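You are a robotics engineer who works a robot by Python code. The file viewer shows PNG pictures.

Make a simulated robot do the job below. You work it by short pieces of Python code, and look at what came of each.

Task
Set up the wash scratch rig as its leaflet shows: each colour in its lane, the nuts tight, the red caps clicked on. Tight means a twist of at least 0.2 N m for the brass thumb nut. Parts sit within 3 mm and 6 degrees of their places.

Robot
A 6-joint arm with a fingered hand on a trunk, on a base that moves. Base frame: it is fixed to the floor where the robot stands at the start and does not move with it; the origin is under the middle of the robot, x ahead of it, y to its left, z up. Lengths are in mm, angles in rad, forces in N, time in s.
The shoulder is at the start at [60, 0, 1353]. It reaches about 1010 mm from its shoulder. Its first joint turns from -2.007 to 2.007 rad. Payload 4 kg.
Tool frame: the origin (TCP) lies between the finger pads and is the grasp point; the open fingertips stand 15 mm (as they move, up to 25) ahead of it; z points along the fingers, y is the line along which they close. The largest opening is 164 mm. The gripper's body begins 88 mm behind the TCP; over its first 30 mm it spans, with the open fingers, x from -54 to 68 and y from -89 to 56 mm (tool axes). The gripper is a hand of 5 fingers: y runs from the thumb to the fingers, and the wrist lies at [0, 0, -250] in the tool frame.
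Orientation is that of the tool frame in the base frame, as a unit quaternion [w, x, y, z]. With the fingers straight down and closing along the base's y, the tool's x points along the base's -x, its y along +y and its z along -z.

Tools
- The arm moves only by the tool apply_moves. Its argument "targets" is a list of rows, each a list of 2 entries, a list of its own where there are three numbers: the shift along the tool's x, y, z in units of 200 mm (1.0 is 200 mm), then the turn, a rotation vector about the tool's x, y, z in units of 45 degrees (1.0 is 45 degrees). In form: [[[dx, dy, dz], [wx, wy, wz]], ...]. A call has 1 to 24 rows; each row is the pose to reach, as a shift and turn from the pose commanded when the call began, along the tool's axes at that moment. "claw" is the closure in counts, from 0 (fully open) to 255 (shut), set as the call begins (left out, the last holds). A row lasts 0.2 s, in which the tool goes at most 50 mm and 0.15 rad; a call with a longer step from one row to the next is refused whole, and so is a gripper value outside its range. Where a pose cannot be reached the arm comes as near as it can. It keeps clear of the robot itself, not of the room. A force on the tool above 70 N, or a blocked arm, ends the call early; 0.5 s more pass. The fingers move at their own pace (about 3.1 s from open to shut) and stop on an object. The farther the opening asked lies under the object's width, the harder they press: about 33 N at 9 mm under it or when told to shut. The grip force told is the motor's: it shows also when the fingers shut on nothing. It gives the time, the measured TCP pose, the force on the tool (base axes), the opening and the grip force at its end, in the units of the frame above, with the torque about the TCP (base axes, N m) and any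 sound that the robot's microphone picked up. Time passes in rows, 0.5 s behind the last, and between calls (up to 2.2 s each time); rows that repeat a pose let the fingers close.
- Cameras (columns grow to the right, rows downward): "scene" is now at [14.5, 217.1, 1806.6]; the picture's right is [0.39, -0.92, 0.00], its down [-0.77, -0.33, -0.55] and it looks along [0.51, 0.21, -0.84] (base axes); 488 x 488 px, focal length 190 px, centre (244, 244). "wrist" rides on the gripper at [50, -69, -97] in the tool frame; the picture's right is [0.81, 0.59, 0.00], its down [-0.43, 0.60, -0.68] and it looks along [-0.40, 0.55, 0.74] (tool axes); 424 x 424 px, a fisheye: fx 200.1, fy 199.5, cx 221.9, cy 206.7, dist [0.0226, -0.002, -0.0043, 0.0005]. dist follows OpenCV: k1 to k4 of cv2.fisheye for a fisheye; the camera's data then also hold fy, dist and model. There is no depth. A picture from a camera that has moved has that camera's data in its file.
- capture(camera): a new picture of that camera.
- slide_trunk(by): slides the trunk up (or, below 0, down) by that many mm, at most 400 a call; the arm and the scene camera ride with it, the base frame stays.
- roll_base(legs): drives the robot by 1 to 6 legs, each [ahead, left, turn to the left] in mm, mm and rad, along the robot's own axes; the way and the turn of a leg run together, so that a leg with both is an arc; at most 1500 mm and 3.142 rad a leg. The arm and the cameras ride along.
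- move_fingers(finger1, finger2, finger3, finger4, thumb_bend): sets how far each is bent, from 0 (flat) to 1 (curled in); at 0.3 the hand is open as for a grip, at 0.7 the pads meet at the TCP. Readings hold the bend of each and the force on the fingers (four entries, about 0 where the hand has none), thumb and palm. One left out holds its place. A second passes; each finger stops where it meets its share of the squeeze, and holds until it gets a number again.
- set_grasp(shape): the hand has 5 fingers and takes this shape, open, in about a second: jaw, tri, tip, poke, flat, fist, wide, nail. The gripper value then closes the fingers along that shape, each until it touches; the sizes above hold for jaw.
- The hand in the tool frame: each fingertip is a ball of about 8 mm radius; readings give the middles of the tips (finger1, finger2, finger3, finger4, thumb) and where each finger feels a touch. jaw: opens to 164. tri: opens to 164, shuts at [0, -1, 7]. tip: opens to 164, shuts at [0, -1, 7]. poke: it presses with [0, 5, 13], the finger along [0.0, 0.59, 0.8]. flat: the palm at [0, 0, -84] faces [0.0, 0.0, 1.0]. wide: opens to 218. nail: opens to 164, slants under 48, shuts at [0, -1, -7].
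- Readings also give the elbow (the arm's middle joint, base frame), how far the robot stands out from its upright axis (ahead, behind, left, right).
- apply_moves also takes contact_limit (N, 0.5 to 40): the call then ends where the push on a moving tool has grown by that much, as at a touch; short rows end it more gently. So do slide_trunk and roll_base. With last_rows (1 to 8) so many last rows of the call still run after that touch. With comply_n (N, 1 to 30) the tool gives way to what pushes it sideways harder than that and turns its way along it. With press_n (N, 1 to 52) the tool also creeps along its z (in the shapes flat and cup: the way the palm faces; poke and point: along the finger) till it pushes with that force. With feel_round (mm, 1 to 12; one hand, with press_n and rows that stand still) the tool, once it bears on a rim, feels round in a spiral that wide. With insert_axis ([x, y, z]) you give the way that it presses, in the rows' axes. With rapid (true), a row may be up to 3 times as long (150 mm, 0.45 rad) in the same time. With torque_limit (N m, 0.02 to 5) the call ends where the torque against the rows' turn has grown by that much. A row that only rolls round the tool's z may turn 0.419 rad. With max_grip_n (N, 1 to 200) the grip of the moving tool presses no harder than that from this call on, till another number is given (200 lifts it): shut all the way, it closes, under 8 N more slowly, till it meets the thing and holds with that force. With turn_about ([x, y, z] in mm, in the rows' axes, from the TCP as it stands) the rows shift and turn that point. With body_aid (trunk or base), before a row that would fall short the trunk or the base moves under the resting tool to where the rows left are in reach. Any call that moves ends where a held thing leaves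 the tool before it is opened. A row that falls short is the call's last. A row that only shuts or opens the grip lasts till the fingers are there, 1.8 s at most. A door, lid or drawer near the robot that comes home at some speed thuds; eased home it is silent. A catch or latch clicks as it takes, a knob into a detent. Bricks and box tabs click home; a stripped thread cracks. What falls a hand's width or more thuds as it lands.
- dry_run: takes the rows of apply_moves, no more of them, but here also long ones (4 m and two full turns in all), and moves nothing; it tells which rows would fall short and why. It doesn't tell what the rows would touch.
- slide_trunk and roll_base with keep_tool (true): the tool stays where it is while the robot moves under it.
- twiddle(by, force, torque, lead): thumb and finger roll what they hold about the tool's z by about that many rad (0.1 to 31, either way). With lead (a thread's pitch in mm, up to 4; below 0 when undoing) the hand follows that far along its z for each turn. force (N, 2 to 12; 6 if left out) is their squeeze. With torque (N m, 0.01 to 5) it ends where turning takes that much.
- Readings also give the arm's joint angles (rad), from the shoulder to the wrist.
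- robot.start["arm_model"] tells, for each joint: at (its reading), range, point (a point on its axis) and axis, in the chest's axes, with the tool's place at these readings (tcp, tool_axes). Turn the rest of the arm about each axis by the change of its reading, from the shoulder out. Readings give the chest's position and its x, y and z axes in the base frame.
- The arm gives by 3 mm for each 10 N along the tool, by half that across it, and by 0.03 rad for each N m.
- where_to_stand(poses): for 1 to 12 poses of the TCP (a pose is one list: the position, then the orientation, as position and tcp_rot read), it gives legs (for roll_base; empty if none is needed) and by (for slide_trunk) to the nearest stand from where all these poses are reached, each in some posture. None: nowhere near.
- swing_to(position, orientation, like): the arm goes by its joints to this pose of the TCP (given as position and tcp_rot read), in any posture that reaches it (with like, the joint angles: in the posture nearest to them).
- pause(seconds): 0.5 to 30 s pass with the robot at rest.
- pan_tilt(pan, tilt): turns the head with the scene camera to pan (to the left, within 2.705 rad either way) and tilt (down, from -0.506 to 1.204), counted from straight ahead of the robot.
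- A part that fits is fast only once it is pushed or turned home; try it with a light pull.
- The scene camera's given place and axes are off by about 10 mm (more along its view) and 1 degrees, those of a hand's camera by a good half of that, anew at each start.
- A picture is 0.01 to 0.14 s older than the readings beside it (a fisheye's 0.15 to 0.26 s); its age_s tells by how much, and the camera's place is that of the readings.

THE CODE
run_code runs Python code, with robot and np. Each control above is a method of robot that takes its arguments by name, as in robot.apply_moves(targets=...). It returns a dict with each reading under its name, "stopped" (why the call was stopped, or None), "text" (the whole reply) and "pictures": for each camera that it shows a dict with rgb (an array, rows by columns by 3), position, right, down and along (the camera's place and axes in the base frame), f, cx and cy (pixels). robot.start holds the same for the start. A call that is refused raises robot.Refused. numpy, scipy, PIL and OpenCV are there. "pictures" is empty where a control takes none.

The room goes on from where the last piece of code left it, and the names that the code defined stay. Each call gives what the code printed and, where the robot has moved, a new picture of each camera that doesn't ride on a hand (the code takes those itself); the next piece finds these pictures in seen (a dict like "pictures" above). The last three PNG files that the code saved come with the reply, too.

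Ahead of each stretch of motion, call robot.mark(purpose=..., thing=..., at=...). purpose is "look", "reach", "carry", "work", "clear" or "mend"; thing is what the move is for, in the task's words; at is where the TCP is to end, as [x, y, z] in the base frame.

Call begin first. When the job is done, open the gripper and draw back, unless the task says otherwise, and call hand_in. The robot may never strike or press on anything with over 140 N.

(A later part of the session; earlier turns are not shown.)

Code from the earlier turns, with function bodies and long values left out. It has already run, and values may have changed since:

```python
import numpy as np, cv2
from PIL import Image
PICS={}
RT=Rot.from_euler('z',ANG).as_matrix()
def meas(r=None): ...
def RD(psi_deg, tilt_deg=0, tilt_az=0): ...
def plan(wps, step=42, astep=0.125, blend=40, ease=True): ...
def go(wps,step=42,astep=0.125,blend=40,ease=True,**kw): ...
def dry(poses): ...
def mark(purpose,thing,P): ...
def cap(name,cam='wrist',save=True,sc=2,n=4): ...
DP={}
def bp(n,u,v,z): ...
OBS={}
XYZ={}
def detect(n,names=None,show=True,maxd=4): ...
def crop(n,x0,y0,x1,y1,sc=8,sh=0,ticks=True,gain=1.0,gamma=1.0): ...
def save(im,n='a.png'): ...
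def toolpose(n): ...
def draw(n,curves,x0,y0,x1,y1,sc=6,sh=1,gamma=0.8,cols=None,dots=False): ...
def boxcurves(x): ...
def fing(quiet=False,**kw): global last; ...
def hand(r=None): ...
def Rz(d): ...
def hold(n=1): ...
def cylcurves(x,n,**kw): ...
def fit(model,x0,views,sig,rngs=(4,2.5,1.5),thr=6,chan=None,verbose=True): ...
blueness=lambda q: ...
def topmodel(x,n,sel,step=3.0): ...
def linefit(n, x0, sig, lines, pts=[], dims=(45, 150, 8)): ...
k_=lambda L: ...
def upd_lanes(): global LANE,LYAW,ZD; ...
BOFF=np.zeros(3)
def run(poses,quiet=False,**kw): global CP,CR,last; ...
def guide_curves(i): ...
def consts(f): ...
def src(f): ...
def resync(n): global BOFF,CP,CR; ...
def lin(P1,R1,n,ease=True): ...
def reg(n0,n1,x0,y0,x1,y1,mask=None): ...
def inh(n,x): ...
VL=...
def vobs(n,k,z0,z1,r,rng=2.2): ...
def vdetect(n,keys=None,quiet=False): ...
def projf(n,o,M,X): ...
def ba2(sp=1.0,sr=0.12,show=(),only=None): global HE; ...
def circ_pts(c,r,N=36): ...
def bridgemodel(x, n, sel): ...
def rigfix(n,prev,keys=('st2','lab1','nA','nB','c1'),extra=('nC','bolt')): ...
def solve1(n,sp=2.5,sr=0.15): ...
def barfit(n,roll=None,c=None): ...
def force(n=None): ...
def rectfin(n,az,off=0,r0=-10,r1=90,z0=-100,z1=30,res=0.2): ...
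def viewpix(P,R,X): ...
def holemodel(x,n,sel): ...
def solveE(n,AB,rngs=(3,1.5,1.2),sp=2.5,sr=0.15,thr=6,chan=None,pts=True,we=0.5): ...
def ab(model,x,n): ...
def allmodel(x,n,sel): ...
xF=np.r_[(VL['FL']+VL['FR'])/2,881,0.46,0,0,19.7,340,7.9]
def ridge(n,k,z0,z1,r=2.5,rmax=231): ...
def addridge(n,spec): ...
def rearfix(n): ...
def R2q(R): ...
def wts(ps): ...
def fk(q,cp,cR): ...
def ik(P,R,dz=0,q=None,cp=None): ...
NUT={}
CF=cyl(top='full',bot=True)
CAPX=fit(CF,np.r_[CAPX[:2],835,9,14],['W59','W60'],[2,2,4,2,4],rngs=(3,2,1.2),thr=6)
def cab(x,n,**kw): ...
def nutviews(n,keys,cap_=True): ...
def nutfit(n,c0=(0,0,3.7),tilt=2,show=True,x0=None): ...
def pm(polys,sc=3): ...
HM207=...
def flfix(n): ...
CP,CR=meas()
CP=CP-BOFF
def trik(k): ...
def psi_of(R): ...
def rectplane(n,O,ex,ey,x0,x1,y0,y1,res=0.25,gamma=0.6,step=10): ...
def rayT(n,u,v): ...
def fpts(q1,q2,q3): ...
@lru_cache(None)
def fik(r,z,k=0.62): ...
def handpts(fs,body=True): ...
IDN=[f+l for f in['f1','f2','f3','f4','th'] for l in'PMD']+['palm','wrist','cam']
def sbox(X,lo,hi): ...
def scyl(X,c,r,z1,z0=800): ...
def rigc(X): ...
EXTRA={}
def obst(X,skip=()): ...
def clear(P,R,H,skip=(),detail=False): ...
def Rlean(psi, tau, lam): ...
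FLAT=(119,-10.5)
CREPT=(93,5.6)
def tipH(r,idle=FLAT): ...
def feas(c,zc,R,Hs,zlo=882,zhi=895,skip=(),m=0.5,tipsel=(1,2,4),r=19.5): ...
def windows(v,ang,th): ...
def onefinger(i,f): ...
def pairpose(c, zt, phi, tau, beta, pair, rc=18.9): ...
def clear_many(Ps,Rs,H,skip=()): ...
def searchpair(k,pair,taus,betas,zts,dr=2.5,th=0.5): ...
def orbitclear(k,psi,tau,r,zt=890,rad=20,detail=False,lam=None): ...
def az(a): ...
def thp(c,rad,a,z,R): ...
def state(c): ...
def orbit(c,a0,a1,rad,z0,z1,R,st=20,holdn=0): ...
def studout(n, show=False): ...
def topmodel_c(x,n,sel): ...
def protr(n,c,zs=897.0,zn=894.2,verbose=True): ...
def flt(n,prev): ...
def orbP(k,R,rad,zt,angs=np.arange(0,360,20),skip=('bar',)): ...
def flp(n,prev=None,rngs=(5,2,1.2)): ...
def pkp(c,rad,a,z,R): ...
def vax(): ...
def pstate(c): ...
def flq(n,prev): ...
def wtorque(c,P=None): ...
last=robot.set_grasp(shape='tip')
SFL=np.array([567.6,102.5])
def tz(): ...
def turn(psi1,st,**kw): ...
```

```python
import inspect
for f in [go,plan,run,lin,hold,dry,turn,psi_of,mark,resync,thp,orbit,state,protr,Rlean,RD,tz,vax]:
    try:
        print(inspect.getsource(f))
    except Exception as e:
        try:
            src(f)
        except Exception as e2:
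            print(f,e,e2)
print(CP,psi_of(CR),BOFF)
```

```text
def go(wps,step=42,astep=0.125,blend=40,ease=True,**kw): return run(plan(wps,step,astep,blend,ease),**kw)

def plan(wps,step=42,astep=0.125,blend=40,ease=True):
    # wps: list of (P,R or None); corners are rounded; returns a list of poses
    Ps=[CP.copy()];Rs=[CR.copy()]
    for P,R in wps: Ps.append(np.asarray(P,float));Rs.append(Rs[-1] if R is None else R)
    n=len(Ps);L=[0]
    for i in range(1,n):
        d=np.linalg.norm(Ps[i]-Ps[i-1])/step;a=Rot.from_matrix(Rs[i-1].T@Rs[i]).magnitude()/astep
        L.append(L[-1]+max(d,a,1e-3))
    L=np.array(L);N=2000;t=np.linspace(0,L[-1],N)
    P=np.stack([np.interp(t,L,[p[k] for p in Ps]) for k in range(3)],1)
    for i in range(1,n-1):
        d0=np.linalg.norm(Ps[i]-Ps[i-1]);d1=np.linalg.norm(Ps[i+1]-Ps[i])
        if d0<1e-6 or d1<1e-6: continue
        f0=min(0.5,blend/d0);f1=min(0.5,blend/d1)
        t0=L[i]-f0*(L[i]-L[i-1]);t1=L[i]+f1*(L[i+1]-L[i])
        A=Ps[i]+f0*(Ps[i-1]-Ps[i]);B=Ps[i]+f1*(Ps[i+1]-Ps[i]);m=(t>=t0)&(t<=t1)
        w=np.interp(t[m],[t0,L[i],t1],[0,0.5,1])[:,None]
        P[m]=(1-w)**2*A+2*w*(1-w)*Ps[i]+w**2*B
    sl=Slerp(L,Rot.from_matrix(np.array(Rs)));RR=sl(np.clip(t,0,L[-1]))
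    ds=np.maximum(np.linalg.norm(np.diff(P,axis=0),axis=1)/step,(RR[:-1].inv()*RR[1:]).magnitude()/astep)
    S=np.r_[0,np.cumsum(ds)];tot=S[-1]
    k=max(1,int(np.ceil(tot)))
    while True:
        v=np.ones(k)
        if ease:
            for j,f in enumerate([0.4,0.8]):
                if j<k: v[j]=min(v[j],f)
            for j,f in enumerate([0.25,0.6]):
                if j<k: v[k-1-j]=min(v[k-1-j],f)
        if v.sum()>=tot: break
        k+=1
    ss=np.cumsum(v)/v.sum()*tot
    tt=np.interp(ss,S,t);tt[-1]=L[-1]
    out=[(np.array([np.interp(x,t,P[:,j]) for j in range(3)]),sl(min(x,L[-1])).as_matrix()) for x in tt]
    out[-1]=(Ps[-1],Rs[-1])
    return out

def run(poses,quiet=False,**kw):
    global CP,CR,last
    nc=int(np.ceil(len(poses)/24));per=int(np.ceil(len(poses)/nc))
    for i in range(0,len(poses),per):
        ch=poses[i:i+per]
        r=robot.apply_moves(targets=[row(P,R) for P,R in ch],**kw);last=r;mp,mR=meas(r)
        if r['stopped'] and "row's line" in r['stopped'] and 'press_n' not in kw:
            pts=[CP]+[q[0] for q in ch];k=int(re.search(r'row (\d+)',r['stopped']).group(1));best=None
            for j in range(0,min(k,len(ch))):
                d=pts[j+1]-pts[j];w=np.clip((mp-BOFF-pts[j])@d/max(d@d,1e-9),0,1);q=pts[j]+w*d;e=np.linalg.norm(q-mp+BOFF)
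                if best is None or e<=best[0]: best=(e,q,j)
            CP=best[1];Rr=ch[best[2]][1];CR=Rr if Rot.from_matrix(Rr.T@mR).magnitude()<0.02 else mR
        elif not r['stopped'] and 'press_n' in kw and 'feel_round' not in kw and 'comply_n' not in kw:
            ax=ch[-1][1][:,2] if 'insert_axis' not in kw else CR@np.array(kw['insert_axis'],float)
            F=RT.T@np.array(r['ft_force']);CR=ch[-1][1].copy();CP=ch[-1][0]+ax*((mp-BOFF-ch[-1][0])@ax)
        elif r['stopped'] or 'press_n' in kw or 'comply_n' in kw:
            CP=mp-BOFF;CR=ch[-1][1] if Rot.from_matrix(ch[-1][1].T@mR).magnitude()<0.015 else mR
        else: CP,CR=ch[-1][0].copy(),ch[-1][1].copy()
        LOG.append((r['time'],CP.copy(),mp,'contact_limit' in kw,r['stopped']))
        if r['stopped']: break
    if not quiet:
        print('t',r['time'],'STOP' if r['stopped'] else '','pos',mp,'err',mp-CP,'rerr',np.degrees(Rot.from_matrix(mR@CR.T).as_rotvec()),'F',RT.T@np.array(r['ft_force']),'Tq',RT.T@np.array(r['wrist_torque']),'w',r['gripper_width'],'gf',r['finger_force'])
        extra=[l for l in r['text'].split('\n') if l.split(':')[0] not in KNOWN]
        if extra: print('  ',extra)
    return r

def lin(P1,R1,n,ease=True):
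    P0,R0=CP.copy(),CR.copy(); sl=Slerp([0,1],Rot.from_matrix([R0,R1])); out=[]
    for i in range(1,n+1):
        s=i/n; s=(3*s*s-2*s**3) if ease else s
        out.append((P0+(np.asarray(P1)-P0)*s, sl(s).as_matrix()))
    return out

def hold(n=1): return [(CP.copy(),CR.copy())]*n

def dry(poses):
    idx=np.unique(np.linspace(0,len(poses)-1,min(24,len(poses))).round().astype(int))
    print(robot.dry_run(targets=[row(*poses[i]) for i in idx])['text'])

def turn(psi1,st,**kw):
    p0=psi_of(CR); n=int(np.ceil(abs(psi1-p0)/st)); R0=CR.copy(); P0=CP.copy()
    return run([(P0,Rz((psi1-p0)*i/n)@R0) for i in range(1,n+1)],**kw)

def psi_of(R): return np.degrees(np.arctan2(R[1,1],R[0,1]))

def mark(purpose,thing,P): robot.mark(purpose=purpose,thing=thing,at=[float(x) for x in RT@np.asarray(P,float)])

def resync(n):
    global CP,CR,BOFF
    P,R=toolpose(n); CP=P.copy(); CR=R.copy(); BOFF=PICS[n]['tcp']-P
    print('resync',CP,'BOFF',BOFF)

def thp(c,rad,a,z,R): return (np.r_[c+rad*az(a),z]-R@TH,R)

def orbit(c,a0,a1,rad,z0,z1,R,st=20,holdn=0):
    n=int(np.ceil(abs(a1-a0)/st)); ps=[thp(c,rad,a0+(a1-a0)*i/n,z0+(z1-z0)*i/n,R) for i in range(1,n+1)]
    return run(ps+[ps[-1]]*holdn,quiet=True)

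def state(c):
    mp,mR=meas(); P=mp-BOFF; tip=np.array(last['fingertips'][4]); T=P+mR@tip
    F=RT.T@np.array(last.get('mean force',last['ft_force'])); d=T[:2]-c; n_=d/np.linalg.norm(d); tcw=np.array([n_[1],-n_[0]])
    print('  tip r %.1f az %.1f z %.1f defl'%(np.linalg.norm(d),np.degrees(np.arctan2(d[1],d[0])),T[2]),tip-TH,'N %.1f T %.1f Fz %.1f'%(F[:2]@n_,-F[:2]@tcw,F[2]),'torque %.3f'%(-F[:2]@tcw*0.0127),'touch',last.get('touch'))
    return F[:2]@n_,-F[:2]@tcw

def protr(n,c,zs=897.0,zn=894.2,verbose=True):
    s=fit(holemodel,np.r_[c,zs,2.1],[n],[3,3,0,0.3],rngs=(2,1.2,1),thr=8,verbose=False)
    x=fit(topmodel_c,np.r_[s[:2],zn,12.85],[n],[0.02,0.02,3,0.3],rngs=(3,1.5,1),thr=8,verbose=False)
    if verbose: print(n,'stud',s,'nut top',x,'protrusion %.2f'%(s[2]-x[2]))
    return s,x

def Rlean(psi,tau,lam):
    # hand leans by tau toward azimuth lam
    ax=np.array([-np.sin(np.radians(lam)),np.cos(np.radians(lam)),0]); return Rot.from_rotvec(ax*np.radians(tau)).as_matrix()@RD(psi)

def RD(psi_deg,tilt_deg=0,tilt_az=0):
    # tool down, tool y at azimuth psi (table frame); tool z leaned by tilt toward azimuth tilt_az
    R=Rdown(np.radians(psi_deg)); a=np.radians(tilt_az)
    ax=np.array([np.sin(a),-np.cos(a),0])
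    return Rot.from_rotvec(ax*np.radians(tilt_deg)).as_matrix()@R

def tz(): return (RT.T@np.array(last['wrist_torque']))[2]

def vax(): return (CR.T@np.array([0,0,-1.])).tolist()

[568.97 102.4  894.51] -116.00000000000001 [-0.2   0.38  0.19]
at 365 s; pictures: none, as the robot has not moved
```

```python
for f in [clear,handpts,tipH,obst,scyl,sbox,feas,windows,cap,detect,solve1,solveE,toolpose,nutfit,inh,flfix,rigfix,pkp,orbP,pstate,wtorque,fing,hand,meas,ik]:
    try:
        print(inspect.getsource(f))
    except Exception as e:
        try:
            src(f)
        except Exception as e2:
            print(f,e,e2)
print(EXTRA.keys()); print(OBS.keys() if isinstance(OBS,dict) else type(OBS))
```

```text
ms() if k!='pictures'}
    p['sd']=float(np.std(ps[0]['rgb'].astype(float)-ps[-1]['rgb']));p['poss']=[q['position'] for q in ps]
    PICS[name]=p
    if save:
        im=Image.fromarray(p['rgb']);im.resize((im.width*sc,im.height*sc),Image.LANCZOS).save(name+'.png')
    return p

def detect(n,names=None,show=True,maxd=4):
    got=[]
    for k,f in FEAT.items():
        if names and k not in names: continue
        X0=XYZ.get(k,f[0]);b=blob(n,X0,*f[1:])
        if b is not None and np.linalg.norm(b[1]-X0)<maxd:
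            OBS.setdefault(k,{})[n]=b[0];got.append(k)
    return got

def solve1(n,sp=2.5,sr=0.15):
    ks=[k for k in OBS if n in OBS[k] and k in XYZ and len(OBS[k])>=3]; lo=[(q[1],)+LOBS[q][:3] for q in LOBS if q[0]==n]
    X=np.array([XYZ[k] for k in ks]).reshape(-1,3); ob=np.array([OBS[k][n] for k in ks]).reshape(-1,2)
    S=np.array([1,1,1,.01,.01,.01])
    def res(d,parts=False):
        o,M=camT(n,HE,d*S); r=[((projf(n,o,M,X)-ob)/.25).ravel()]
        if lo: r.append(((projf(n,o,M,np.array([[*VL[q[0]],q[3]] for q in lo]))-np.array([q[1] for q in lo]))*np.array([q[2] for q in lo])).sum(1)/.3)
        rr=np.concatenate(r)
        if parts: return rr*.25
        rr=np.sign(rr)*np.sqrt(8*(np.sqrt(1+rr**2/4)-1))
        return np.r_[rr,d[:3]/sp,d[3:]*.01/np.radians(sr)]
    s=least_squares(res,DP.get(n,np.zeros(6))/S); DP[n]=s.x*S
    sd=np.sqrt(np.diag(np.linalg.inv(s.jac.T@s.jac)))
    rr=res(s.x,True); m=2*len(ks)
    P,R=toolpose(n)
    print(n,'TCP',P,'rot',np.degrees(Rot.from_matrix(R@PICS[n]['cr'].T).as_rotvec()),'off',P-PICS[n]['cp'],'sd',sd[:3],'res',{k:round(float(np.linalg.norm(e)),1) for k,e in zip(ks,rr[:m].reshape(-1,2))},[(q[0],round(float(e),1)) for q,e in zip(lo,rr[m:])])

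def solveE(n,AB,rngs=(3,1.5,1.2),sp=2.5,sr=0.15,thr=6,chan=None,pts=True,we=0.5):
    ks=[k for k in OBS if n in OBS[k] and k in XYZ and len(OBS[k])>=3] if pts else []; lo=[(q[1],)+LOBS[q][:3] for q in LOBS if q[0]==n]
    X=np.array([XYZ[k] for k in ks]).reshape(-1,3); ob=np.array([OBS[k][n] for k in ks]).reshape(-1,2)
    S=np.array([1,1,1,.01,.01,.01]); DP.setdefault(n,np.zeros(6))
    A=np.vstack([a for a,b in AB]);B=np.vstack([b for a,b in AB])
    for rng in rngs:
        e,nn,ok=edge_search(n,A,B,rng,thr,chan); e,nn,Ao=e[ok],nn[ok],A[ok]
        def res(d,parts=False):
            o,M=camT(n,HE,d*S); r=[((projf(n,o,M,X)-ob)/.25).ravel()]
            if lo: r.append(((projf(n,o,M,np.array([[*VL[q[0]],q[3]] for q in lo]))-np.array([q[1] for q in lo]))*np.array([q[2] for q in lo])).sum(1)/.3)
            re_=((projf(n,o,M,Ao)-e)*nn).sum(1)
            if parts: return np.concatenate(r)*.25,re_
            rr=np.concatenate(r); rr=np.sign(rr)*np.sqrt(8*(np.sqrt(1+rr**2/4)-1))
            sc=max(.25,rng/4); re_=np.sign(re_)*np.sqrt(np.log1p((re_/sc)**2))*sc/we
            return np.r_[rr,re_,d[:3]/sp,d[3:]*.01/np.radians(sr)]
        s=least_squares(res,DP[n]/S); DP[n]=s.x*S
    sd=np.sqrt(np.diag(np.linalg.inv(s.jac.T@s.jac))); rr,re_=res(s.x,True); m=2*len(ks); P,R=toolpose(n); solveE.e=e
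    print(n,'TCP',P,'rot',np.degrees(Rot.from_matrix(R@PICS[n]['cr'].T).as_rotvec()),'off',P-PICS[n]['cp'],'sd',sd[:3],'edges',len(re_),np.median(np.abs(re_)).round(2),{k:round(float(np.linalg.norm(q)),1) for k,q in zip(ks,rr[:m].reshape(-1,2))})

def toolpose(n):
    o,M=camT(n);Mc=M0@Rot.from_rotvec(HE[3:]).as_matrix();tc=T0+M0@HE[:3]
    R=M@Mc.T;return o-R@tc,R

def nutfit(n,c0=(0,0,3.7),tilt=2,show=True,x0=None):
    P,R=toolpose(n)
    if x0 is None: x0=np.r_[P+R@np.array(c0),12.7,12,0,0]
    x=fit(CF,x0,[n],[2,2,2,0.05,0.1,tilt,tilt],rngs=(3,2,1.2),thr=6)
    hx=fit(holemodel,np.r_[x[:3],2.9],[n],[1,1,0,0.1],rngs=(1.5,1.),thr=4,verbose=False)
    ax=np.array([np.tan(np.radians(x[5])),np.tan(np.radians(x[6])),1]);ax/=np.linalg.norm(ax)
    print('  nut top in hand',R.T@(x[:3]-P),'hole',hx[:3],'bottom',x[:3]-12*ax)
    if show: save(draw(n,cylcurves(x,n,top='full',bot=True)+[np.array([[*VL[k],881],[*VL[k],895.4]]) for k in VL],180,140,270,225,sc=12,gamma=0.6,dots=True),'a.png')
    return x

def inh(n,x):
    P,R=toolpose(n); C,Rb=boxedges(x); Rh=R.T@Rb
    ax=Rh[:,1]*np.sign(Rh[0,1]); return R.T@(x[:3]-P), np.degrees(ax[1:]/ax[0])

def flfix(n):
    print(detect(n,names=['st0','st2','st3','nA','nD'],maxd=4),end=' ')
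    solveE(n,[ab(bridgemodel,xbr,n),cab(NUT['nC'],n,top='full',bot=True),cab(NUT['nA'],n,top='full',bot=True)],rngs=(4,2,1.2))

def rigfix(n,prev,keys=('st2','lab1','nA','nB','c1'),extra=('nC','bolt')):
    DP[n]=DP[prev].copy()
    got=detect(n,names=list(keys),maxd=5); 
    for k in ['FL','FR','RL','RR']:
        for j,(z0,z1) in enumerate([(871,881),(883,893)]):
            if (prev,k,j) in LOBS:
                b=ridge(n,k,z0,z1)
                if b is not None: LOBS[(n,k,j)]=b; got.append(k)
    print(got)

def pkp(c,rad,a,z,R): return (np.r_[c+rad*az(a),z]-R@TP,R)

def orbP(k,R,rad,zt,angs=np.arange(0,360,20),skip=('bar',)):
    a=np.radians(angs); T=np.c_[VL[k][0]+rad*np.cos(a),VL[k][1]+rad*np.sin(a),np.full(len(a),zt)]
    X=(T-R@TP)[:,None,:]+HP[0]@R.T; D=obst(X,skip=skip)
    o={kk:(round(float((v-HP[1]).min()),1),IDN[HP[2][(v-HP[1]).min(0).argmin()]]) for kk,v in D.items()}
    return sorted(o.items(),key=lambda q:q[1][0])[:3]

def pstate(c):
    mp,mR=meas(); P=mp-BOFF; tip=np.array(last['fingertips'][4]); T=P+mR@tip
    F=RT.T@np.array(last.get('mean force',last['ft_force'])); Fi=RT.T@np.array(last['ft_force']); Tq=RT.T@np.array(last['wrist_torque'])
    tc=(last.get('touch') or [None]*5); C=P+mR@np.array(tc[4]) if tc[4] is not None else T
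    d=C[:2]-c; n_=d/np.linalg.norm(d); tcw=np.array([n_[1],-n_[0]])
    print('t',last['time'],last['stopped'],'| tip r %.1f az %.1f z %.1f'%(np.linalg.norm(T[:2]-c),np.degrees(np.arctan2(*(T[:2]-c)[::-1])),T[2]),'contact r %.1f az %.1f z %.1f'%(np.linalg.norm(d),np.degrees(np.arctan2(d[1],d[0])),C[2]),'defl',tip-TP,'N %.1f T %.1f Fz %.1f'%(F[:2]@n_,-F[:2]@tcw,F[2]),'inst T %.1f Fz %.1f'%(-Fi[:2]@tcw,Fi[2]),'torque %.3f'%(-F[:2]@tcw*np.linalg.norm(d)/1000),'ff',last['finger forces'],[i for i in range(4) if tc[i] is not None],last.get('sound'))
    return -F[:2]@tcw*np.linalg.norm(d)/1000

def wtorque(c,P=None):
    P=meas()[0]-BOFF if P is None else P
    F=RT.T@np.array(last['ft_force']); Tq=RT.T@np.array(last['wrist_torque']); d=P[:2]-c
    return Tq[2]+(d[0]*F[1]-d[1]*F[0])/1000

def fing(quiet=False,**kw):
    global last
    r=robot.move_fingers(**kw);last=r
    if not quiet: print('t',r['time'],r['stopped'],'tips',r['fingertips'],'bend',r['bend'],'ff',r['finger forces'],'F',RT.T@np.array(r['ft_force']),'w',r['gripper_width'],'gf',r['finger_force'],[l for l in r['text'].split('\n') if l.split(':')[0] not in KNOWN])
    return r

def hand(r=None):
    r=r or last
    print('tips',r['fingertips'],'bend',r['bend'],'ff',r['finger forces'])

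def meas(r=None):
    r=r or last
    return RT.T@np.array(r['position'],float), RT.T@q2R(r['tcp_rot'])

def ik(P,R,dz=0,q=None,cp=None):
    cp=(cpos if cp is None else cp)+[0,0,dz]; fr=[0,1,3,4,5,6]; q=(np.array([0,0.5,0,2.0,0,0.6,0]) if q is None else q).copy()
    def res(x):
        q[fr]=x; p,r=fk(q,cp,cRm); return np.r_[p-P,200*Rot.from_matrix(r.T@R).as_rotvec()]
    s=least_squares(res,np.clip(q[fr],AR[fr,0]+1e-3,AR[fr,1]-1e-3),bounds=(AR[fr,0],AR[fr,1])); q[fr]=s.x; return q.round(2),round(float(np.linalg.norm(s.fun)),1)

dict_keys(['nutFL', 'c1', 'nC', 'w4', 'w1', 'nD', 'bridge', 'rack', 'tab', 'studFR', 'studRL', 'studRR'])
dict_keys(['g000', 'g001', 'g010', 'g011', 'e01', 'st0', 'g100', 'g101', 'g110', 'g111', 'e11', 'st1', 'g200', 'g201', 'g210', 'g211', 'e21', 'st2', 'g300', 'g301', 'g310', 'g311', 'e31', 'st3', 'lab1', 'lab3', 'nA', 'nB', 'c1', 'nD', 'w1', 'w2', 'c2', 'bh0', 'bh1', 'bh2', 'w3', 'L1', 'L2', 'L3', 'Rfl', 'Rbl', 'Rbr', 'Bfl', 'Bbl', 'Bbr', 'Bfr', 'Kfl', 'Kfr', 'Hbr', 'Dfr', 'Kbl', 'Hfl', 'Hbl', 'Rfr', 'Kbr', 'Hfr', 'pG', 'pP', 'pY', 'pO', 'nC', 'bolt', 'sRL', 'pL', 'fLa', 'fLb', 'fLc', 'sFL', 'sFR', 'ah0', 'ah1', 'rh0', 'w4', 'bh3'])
at 365 s; pictures: none, as the robot has not moved
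```

```python
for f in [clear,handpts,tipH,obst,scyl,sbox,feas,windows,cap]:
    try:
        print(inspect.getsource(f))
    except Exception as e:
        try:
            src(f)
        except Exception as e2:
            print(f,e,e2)
print(FLAT,CREPT,IDN)
print(last['text'])
```

```text
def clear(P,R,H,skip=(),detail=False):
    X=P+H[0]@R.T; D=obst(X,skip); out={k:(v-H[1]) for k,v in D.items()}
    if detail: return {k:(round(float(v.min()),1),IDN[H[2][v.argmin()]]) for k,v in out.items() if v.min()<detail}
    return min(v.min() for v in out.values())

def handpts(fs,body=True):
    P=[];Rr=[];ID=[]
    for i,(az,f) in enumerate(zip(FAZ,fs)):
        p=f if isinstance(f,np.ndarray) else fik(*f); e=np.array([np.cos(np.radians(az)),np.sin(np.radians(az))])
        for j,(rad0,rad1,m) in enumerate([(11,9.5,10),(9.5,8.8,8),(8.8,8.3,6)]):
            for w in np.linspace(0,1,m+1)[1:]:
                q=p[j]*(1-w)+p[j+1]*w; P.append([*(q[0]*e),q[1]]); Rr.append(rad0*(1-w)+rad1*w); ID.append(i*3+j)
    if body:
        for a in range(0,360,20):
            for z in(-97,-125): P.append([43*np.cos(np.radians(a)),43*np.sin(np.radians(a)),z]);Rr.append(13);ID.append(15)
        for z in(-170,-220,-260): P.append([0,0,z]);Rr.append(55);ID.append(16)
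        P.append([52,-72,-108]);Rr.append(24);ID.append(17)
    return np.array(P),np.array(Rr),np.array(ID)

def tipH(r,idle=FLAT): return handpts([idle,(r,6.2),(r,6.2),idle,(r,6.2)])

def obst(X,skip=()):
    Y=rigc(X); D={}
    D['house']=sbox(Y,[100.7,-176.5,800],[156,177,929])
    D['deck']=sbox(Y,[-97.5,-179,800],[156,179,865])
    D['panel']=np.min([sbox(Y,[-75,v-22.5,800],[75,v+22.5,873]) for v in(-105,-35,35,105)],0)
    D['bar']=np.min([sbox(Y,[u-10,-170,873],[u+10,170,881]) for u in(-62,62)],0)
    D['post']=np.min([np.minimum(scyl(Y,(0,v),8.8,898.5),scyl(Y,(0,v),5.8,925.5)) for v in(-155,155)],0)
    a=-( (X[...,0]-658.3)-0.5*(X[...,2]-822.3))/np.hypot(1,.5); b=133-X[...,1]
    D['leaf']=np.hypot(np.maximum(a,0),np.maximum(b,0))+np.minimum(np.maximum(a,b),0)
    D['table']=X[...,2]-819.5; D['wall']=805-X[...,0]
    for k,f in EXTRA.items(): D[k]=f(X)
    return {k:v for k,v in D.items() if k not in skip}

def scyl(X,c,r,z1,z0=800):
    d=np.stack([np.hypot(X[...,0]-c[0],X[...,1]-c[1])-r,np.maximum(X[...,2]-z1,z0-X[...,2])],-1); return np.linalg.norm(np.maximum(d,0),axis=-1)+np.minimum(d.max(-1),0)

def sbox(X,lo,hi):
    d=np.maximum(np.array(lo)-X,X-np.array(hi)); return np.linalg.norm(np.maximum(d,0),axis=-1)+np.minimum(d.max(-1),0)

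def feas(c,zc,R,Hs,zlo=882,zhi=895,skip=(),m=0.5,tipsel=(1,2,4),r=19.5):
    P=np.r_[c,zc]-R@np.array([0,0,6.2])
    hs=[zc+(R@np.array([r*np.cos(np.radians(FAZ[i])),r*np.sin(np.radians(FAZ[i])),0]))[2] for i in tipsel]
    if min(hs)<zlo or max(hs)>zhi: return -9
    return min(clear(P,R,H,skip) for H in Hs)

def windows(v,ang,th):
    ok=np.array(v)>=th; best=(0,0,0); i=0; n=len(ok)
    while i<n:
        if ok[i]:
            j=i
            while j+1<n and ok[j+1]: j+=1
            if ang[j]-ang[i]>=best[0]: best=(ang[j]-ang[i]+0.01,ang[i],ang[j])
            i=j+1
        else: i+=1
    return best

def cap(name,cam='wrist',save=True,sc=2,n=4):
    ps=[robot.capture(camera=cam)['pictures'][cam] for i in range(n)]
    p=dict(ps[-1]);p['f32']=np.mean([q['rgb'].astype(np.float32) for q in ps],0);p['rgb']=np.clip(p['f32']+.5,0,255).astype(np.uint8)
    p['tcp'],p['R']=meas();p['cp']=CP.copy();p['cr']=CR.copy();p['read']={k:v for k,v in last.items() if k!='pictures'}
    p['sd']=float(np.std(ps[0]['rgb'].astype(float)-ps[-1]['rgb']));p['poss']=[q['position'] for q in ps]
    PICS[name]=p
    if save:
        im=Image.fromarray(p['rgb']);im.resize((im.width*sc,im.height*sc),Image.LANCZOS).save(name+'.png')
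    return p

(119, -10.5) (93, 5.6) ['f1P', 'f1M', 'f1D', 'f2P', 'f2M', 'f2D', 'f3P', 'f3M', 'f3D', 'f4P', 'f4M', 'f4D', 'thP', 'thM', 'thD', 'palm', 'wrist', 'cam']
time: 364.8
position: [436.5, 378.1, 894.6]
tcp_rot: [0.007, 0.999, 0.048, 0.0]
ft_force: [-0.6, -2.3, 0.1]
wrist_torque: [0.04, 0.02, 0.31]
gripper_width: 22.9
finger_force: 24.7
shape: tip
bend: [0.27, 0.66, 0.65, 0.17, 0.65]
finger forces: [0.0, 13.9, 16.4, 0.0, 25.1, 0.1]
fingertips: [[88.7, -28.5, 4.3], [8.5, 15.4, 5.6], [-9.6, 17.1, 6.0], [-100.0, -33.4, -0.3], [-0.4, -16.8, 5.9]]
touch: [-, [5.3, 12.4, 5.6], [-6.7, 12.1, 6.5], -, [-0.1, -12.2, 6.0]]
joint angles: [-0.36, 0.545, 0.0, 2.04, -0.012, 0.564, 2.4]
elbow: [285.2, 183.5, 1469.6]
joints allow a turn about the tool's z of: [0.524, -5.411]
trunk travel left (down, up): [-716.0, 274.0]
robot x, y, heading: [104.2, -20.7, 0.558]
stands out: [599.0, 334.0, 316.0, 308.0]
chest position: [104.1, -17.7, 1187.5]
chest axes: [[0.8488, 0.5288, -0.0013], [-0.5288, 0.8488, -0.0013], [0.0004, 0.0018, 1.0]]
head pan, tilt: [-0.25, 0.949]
at 365 s; pictures: none, as the robot has not moved
```

```python
for r in (19,22,24):
    print(r,[ (z,clear(np.r_[568.3,102.7,z],RD(-115),tipH(r),skip=('nutFL','bar'),detail=8)) for z in (894.6,905,920,935)])
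c=NUT['nA'][:2]; print(NUT['nA'])
for psi in(-6,-3,0,3,6):
  for tau in(0,1.5,3):
    R=Rlean(psi,tau,180); P=np.r_[c,828.7]-R@np.array([0,0,6.2])
    print(psi,tau,clear(P,R,tipH(22),skip=('table',),detail=10),clear(P,R,tipH(18,CREPT),skip=('table',),detail=10))
print({k:v for k,v in CAPX.items()})
```

```text
19 [(894.6, {'studRL': (7.4, 'f1D')}), (905, {}), (920, {}), (935, {})]
22 [(894.6, {'studRL': (7.4, 'f1D')}), (905, {}), (920, {}), (935, {})]
24 [(894.6, {'panel': (7.8, 'f2D'), 'studRL': (7.4, 'f1D')}), (905, {}), (920, {}), (935, {})]
[ 481.23 -185.7   830.81   12.87   12.16]
-6 0 {'deck': (-1.0, 'f2M'), 'rack': (9.4, 'f4D')} {'deck': (1.4, 'f2M'), 'c1': (2.6, 'f1D')}
-6 1.5 {'deck': (0.5, 'f2M'), 'rack': (8.2, 'f4D')} {'deck': (2.7, 'f2M'), 'c1': (2.4, 'f1D')}
-6 3 {'deck': (2.0, 'f2M'), 'rack': (7.0, 'f4D')} {'deck': (4.1, 'f2M'), 'c1': (2.2, 'f1D')}
-3 0 {'deck': (0.3, 'f2M'), 'rack': (8.8, 'f4D')} {'deck': (2.6, 'f2P'), 'c1': (1.3, 'f1D')}
-3 1.5 {'deck': (1.7, 'f2M'), 'rack': (7.7, 'f4D')} {'deck': (4.0, 'f2M'), 'c1': (1.1, 'f1D')}
-3 3 {'deck': (3.2, 'f2M'), 'rack': (6.6, 'f4D')} {'deck': (5.3, 'f2M'), 'c1': (0.9, 'f1D')}
0 0 {'deck': (1.7, 'f2M'), 'rack': (8.5, 'f4D')} {'deck': (3.9, 'f2P'), 'c1': (0.9, 'f1D')}
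0 1.5 {'deck': (3.1, 'f2M'), 'rack': (7.5, 'f4D')} {'deck': (5.3, 'f2M'), 'c1': (0.7, 'f1D')}
0 3 {'deck': (4.5, 'f2M'), 'rack': (6.5, 'f4D')} {'deck': (6.6, 'f2M'), 'c1': (0.5, 'f1D')}
3 0 {'deck': (0.7, 'f3M'), 'rack': (8.4, 'f4D')} {'deck': (3.0, 'f3P'), 'c1': (1.4, 'f1D')}
3 1.5 {'deck': (2.1, 'f3M'), 'rack': (7.6, 'f4D')} {'deck': (4.4, 'f3M'), 'c1': (1.2, 'f1D')}
3 3 {'deck': (3.6, 'f3M'), 'rack': (6.8, 'f4D')} {'deck': (5.7, 'f3M'), 'c1': (1.1, 'f1D')}
6 0 {'deck': (-0.6, 'f3M'), 'rack': (8.4, 'f4D')} {'deck': (1.8, 'f3M'), 'c1': (2.8, 'f1D')}
6 1.5 {'deck': (0.8, 'f3M'), 'rack': (7.8, 'f4D')} {'deck': (3.1, 'f3M'), 'c1': (2.6, 'f1D')}
6 3 {'deck': (2.3, 'f3M'), 'rack': (7.1, 'f4D')} {'deck': (4.5, 'f3M'), 'c1': (2.6, 'f1D')}
Traceback (most recent call last):
  File "code182", line 8, in <module>
    print({k:v for k,v in CAPX.items()})
                          ^^^^^^^^^^
AttributeError: 'numpy.ndarray' object has no attribute 'items'. Did you mean: 'item'?
at 365 s; pictures: none, as the robot has not moved
```

```python
mark('clear','brass thumb nut',[568.9,102.4,945])
run(hold(2),claw=205,max_grip_n=10)
hand()
RA=Rlean(0,1.5,180); cA=NUT['nA'][:2]; PA=np.r_[cA,828.7]-RA@np.array([0,0,6.2])
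wp=[(np.r_[CP[:2],950],None),(np.r_[500,-120,945],RA),(PA+[0,0,60],RA),(PA+[0,0,30],RA)]
ps=plan(wp,blend=25)
print(len(ps),min(clear(P,R,tipH(22),skip=('nutFL','bar')) for P,R in ps))
n0=[i for i,(P,R) in enumerate(ps) if P[2]>935][0]+1
run(ps[:n0],quiet=True)
mark('reach','brass thumb nut',PA)
run(ps[n0:],claw=207)
hand()
cap('W88',sc=3)
```

```text
t 366.5  pos [568.24 102.86 895.2 ] err [-0.73  0.46  0.69] rerr [-0.66  0.23  0.51] F [0.2  0.93 0.  ] Tq [-0.02 -0.01 -0.05] w 31.5 gf 0.1
   ['mean force: [0.02, -0.89, 0.17]']
tips [[110.1, -35.9, -8.3], [12.9, 19.1, 6.5], [-14.2, 18.9, 6.3], [-109.2, -36.5, -7.9], [-0.8, -24.2, 7.2]] bend [0.08, 0.63, 0.62, 0.07, 0.62] ff [0.1, 0.0, 0.0, 0.0, 0.0, 0.1]
22 14.371238345038527
t 371.8  pos [ 480.76 -185.77  868.5 ] err [-0.3  -0.07  3.6 ] rerr [-0.19  0.21  0.27] F [-0.43 -0.33 -0.2 ] Tq [ 0.01 -0.05 -0.01] w 31.6 gf 0.0
tips [[112.7, -37.4, -10.5], [14.3, 18.6, 5.4], [-14.2, 18.9, 6.3], [-113.3, -36.2, -11.2], [-0.8, -24.2, 7.2]] bend [0.0, 0.62, 0.62, 0.0, 0.62] ff [0.0, 0.1, 0.0, 0.0, 0.0, 0.1]
at 372 s; pictures: scene, W88.png
```

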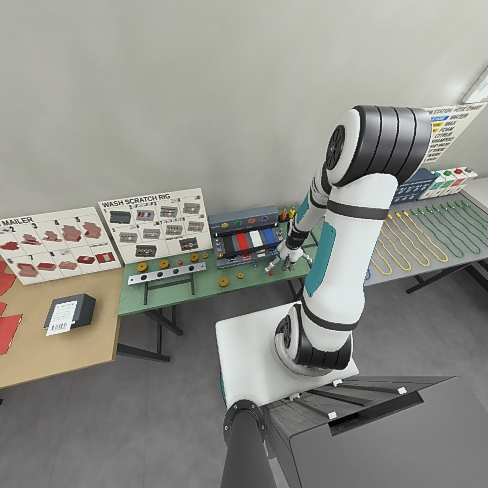

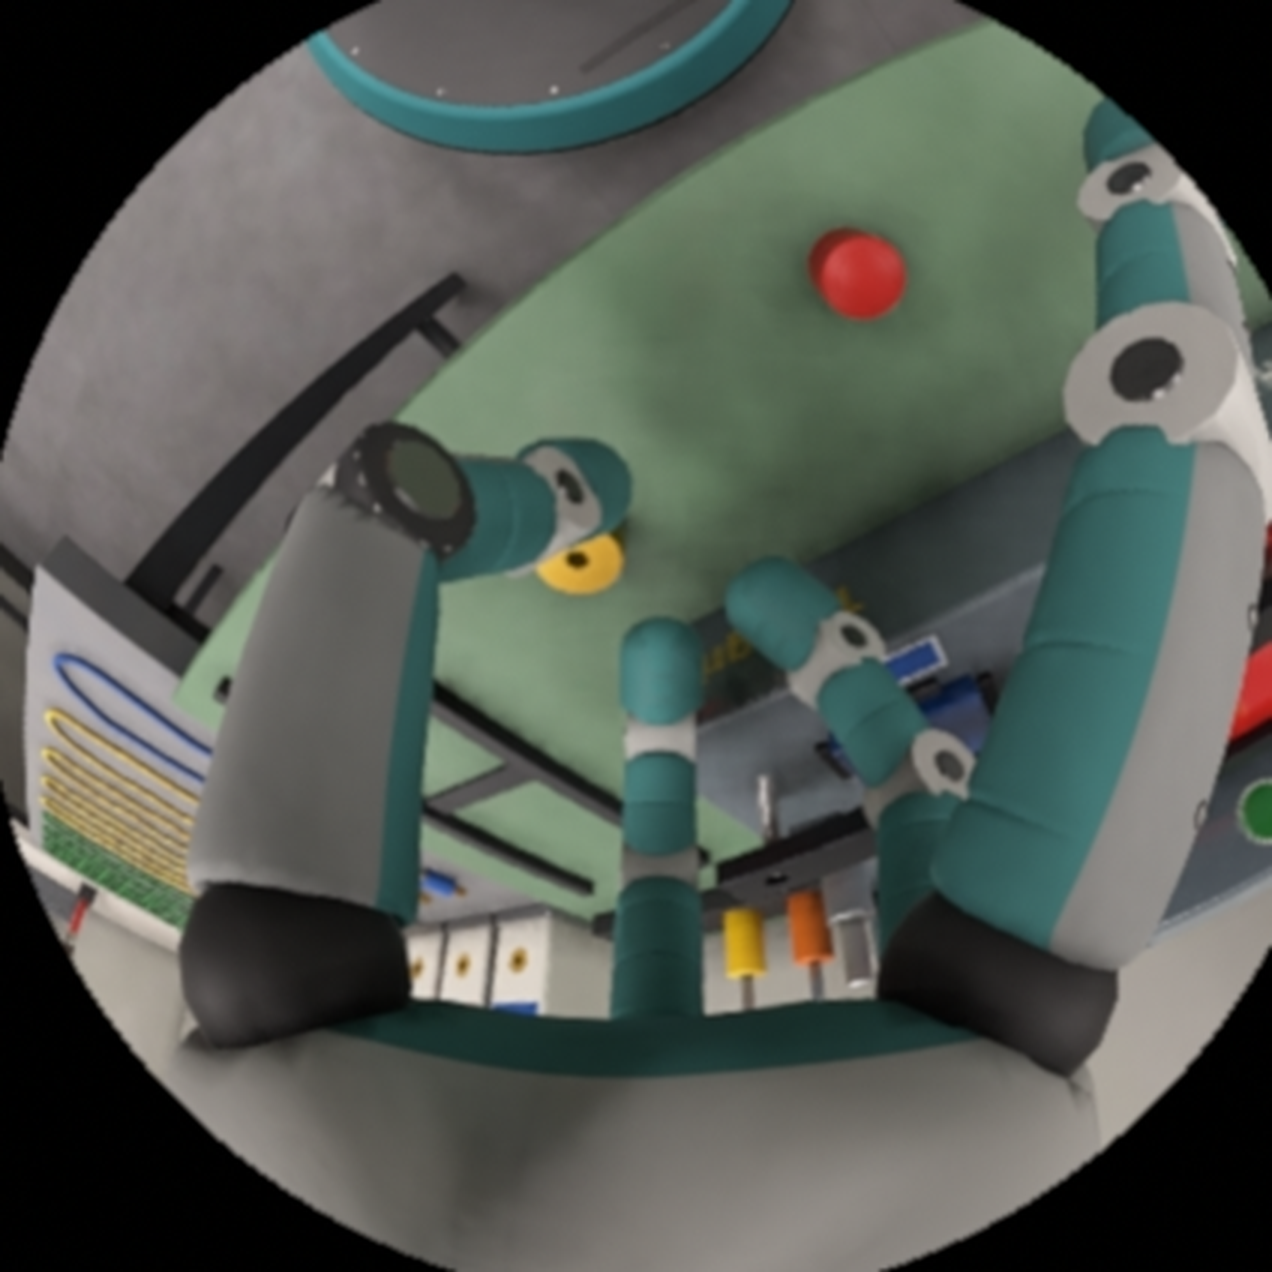

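```python
n='W88'; DP[n]=np.zeros(6); PICS[n]['mask']=HM207
print(CAPX)
print(detect(n,names=['c1','lab3','sFR'],maxd=6))
for f in [cab,cylcurves,CF,holemodel,fit,draw]:
    try: src(f)
    except Exception as e: print(e)
save(draw(n,cylcurves(NUT['nA'],n,top='full',bot=True)+cylcurves(CAPX[0],n,top='full',bot=True)+[np.array([[*VL[k],881],[*VL[k],897]]) for k in VL],150,50,340,310,sc=5,gamma=0.8,dots=True),'a.png')
```

```text
[ 458.79 -115.85  831.92    9.26   13.39]
['c1']

5: 
6: cyl () kw ->m ab m, x n () 

37: 
38: cylparts x, n None kw ->sel cylparts x, n sel () 0 [] 

36: cylparts x, n sel kw 

12: 
13: circ_pts x None 3 x 3 [] 20 () ->A, B 
14: sel IF_NOT_NONE np arange len A () () 
15: A, sel [] B, sel [] 

2: 
3: np array x0 float () ->x0 x0 copy () ->x np array sig float () ->sig sig 0 [>] ->fr 
4: list rngs () rngs -1 [] [+] ->rng 
5: ->data rng, rngs -1 [] [bool(>)] IF_FALSE max 0.35 rng 2.5 [/] () 0.4 ->sc 
6: views ->n 
7: model x n None () ->sel model x n, sel () ->A, B edge_search n, A B, rng thr, chan () ->e, nn ->ok data append n, sel e, ok [] nn, ok [] ok V n () () 
8: (False,) data fr model sc sig x x0 <code object res at 0x55c8e2047860, file "code53", line 8> ->res 
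15: least_squares res x fr [] () ->s_ s_ x x fr -> 
16: np zeros len x () () ->sd np sqrt np diag np linalg inv s_ jac T s_ jac [@] () () () sd fr -> 
17: data fit ->data sd fit ->sd 
18: verbose IF_FALSE print 'x' x 'sd' sd zip data res s_ x True () () d r ->d ->r d 0 [] len r () len r () IF_FALSE round float np median np abs r () () () 2 () None ->r ->d () 
19: x ->r ->d 

13: 
14: crop n, x0 y0, x1 y1, sc sh, gamma ('gamma',) ->im 
15: enumerate curves () ->i, c 
16: pj n, c () x0, y0 [-] 0.5 [+] sc [*] 0.5 [-] ->uv, cols IF_NOT_NONE (255, 0, 255) cols, i [] ->col 
17: dots IF_TRUE len c () 1 [bool(==)] IF_FALSE 
18: uv ->q cv2 circle im int q 0 [] 16 [*] () int q 1 [] 16 [*] () 20 col -1 cv2 LINE_AA 4 () 
19: cv2 polylines im, uv 16 [*] astype np int32 () False col 1 cv2 LINE_AA 4 () 
20: im 
Traceback (most recent call last):
  File "code184", line 7, in <module>
    save(draw(n,cylcurves(NUT['nA'],n,top='full',bot=True)+cylcurves(CAPX[0],n,top='full',bot=True)+[np.array([[*VL[k],881],[*VL[k],897]]) for k in VL],150,50,340,310,sc=5,gamma=0.8,dots=True),'a.png')
                                                           ~~~~~~~~~^^^^^^^^^^^^^^^^^^^^^^^^^^^^^^^
  File "code47", line 38, in cylcurves
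    sel=cylparts(x,n,None,**kw);return [cylparts(x,n,sel)[0]]
  File "code47", line 14, in cylparts
    if len(x)>5: ax=np.array([np.tan(np.radians(x[5])),np.tan(np.radians(x[6])),1]);ax/=np.linalg.norm(ax)
       ~~~^^^
TypeError: object of type 'numpy.float64' has no len()
at 372 s; pictures: none, as the robot has not moved
```

```python
def studs(): return [np.array([[*VL[k],881],[*VL[k],897]]) for k in VL]
save(draw(n,cylcurves(NUT['nA'],n,top='full',bot=True)+cylcurves(CAPX,n,top='full',bot=True)+studs(),150,50,340,310,sc=5,gamma=0.8,dots=True),'a.png')
```

```text
at 372 s; pictures: a.png
```

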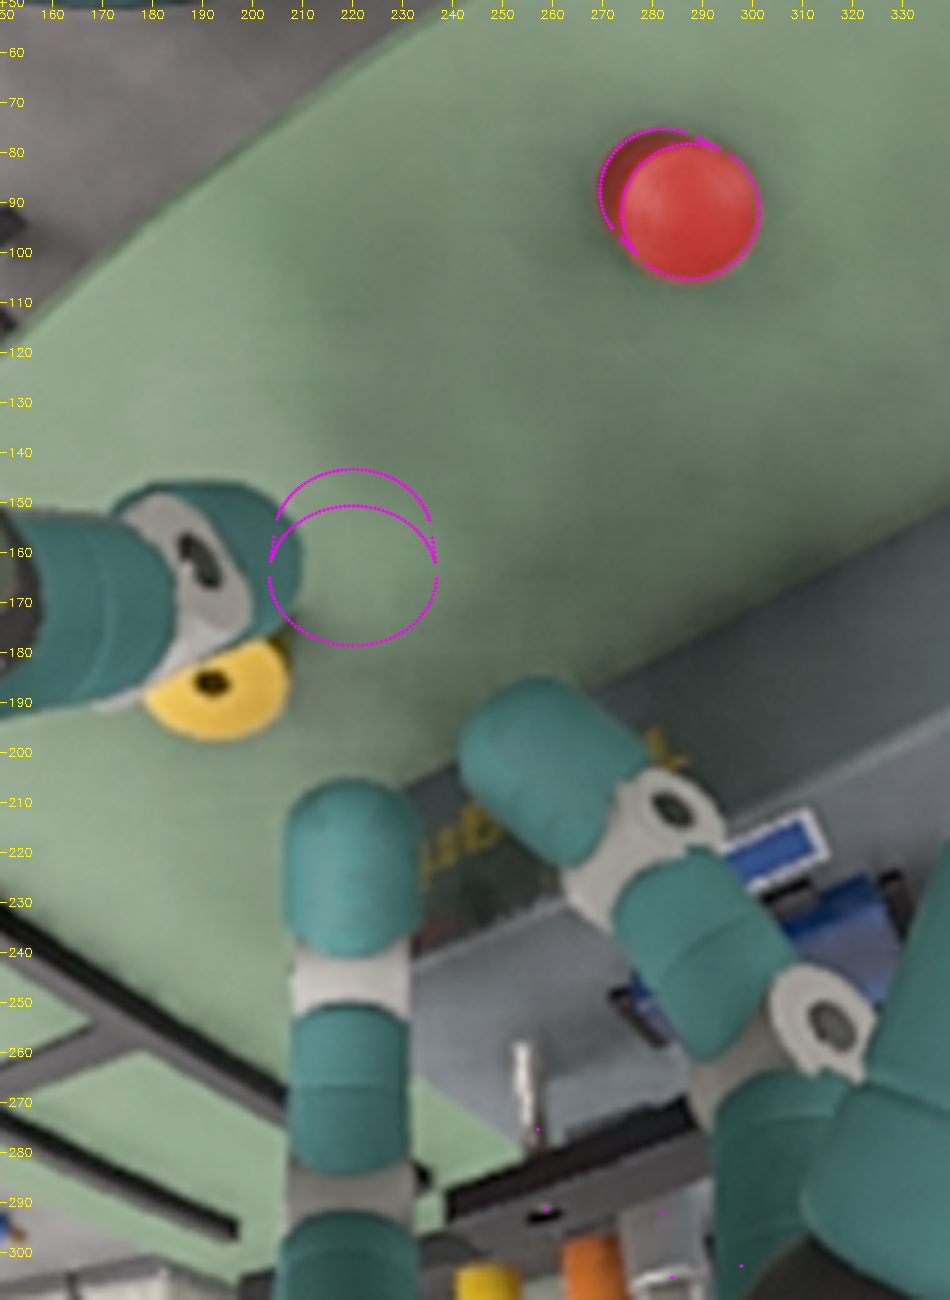

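```python
src(bp)
print(bp(n,(192,186.3),831))
for k in OBS['nA']: 
    try: print(k,bp(k,OBS['nA'][k],831),end='; ')
    except Exception as e: print(k,e)
print()
print(xF)
save(draw(n,boxcurves(xF,n)+studs(),225,230,315,340,sc=12,gamma=0.6,dots=True),'a.png')
cap('S30',cam='scene',save=False)
save(crop('S30',195,195,305,290,sc=11,gamma=0.7),'b.png')
```

```text
20: RT T onz V n () u, v z () [@] 
Traceback (most recent call last):
  File "code186", line 2, in <module>
    print(bp(n,(192,186.3),831))
          ~~^^^^^^^^^^^^^^^^^^^
TypeError: bp() missing 1 required positional argument: 'z'
at 372 s; pictures: none, as the robot has not moved
```

```python
print(bp(n,192,186.3,831))
for k in OBS['nA']: 
    try: print(k,bp(k,*OBS['nA'][k],831).round(1),end='; ')
    except Exception as e: print(k,e)
print()
print(xF)
save(draw(n,boxcurves(xF,n)+studs(),225,230,315,340,sc=12,gamma=0.6,dots=True),'a.png')
cap('S30',cam='scene',save=False)
save(crop('S30',195,195,305,290,sc=11,gamma=0.7),'b.png')
```

```text
[ 483.96 -216.92  831.  ]
W1 [ 480.3 -184.5  831. ]; W4 [ 480.8 -185.6  831. ]; W0 [ 481.5 -184.7  831. ]; W5 [ 481.6 -184.5  831. ]; W6 [ 481.5 -184.1  831. ]; W29 [ 480.  -184.5  831. ]; W36 [ 480.3 -186.   831. ]; W38 [ 479.2 -186.3  831. ]; W39 [ 479.7 -185.6  831. ]; W40 [ 479.2 -185.9  831. ]; W41 [ 480.2 -185.7  831. ]; W45 [ 480.8 -185.9  831. ]; W46 [ 480.9 -185.8  831. ]; W47 [ 480.9 -185.7  831. ]; W48 [ 480.9 -185.7  831. ]; W49 [ 481.  -185.7  831. ]; W59 [ 481.  -185.7  831. ]; W60 [ 481.3 -185.7  831. ]; W61 [ 481.3 -185.7  831. ]; W63 [ 481.  -185.8  831. ]; W64 [ 480.9 -185.7  831. ]; W65 [ 481.  -185.9  831. ]; W66 [ 480.8 -185.7  831. ]; W67 [ 480.8 -185.9  831. ]; W72 [ 479.3 -186.2  831. ]; 
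[568.27 -52.95 881.     0.46   0.     0.    19.7  340.     7.9 ]
Traceback (most recent call last):
  File "code187", line 7, in <module>
    save(draw(n,boxcurves(xF,n)+studs(),225,230,315,340,sc=12,gamma=0.6,dots=True),'a.png')
                ~~~~~~~~~^^^^^^
TypeError: boxcurves() takes 1 positional argument but 2 were given
at 372 s; pictures: none, as the robot has not moved
```

```python
save(draw(n,boxcurves(xF)+studs(),225,230,315,340,sc=12,gamma=0.6,dots=True),'a.png')
cap('S30',cam='scene',save=False)
save(crop('S30',195,195,305,290,sc=11,gamma=0.7),'b.png')
im=Image.fromarray(PICS['W87']['rgb']).resize((1272,1272),Image.LANCZOS); im.save('c.png')
print(list(PICS)[-30:])
```

```text
['W60', 'W61', 'W62', 'W63', 'W64', 'W65', 'W66', 'W67', 'W68', 'W69', 'W70', 'W71', 'W72', 'W73', 'W74', 'W75', 'W76', 'W77', 'W78', 'W79', 'W80', 'W81', 'W82', 'W83', 'W84', 'W85', 'W86', 'W87', 'W88', 'S30']
at 372 s; pictures: a.png, b.png, c.png
```

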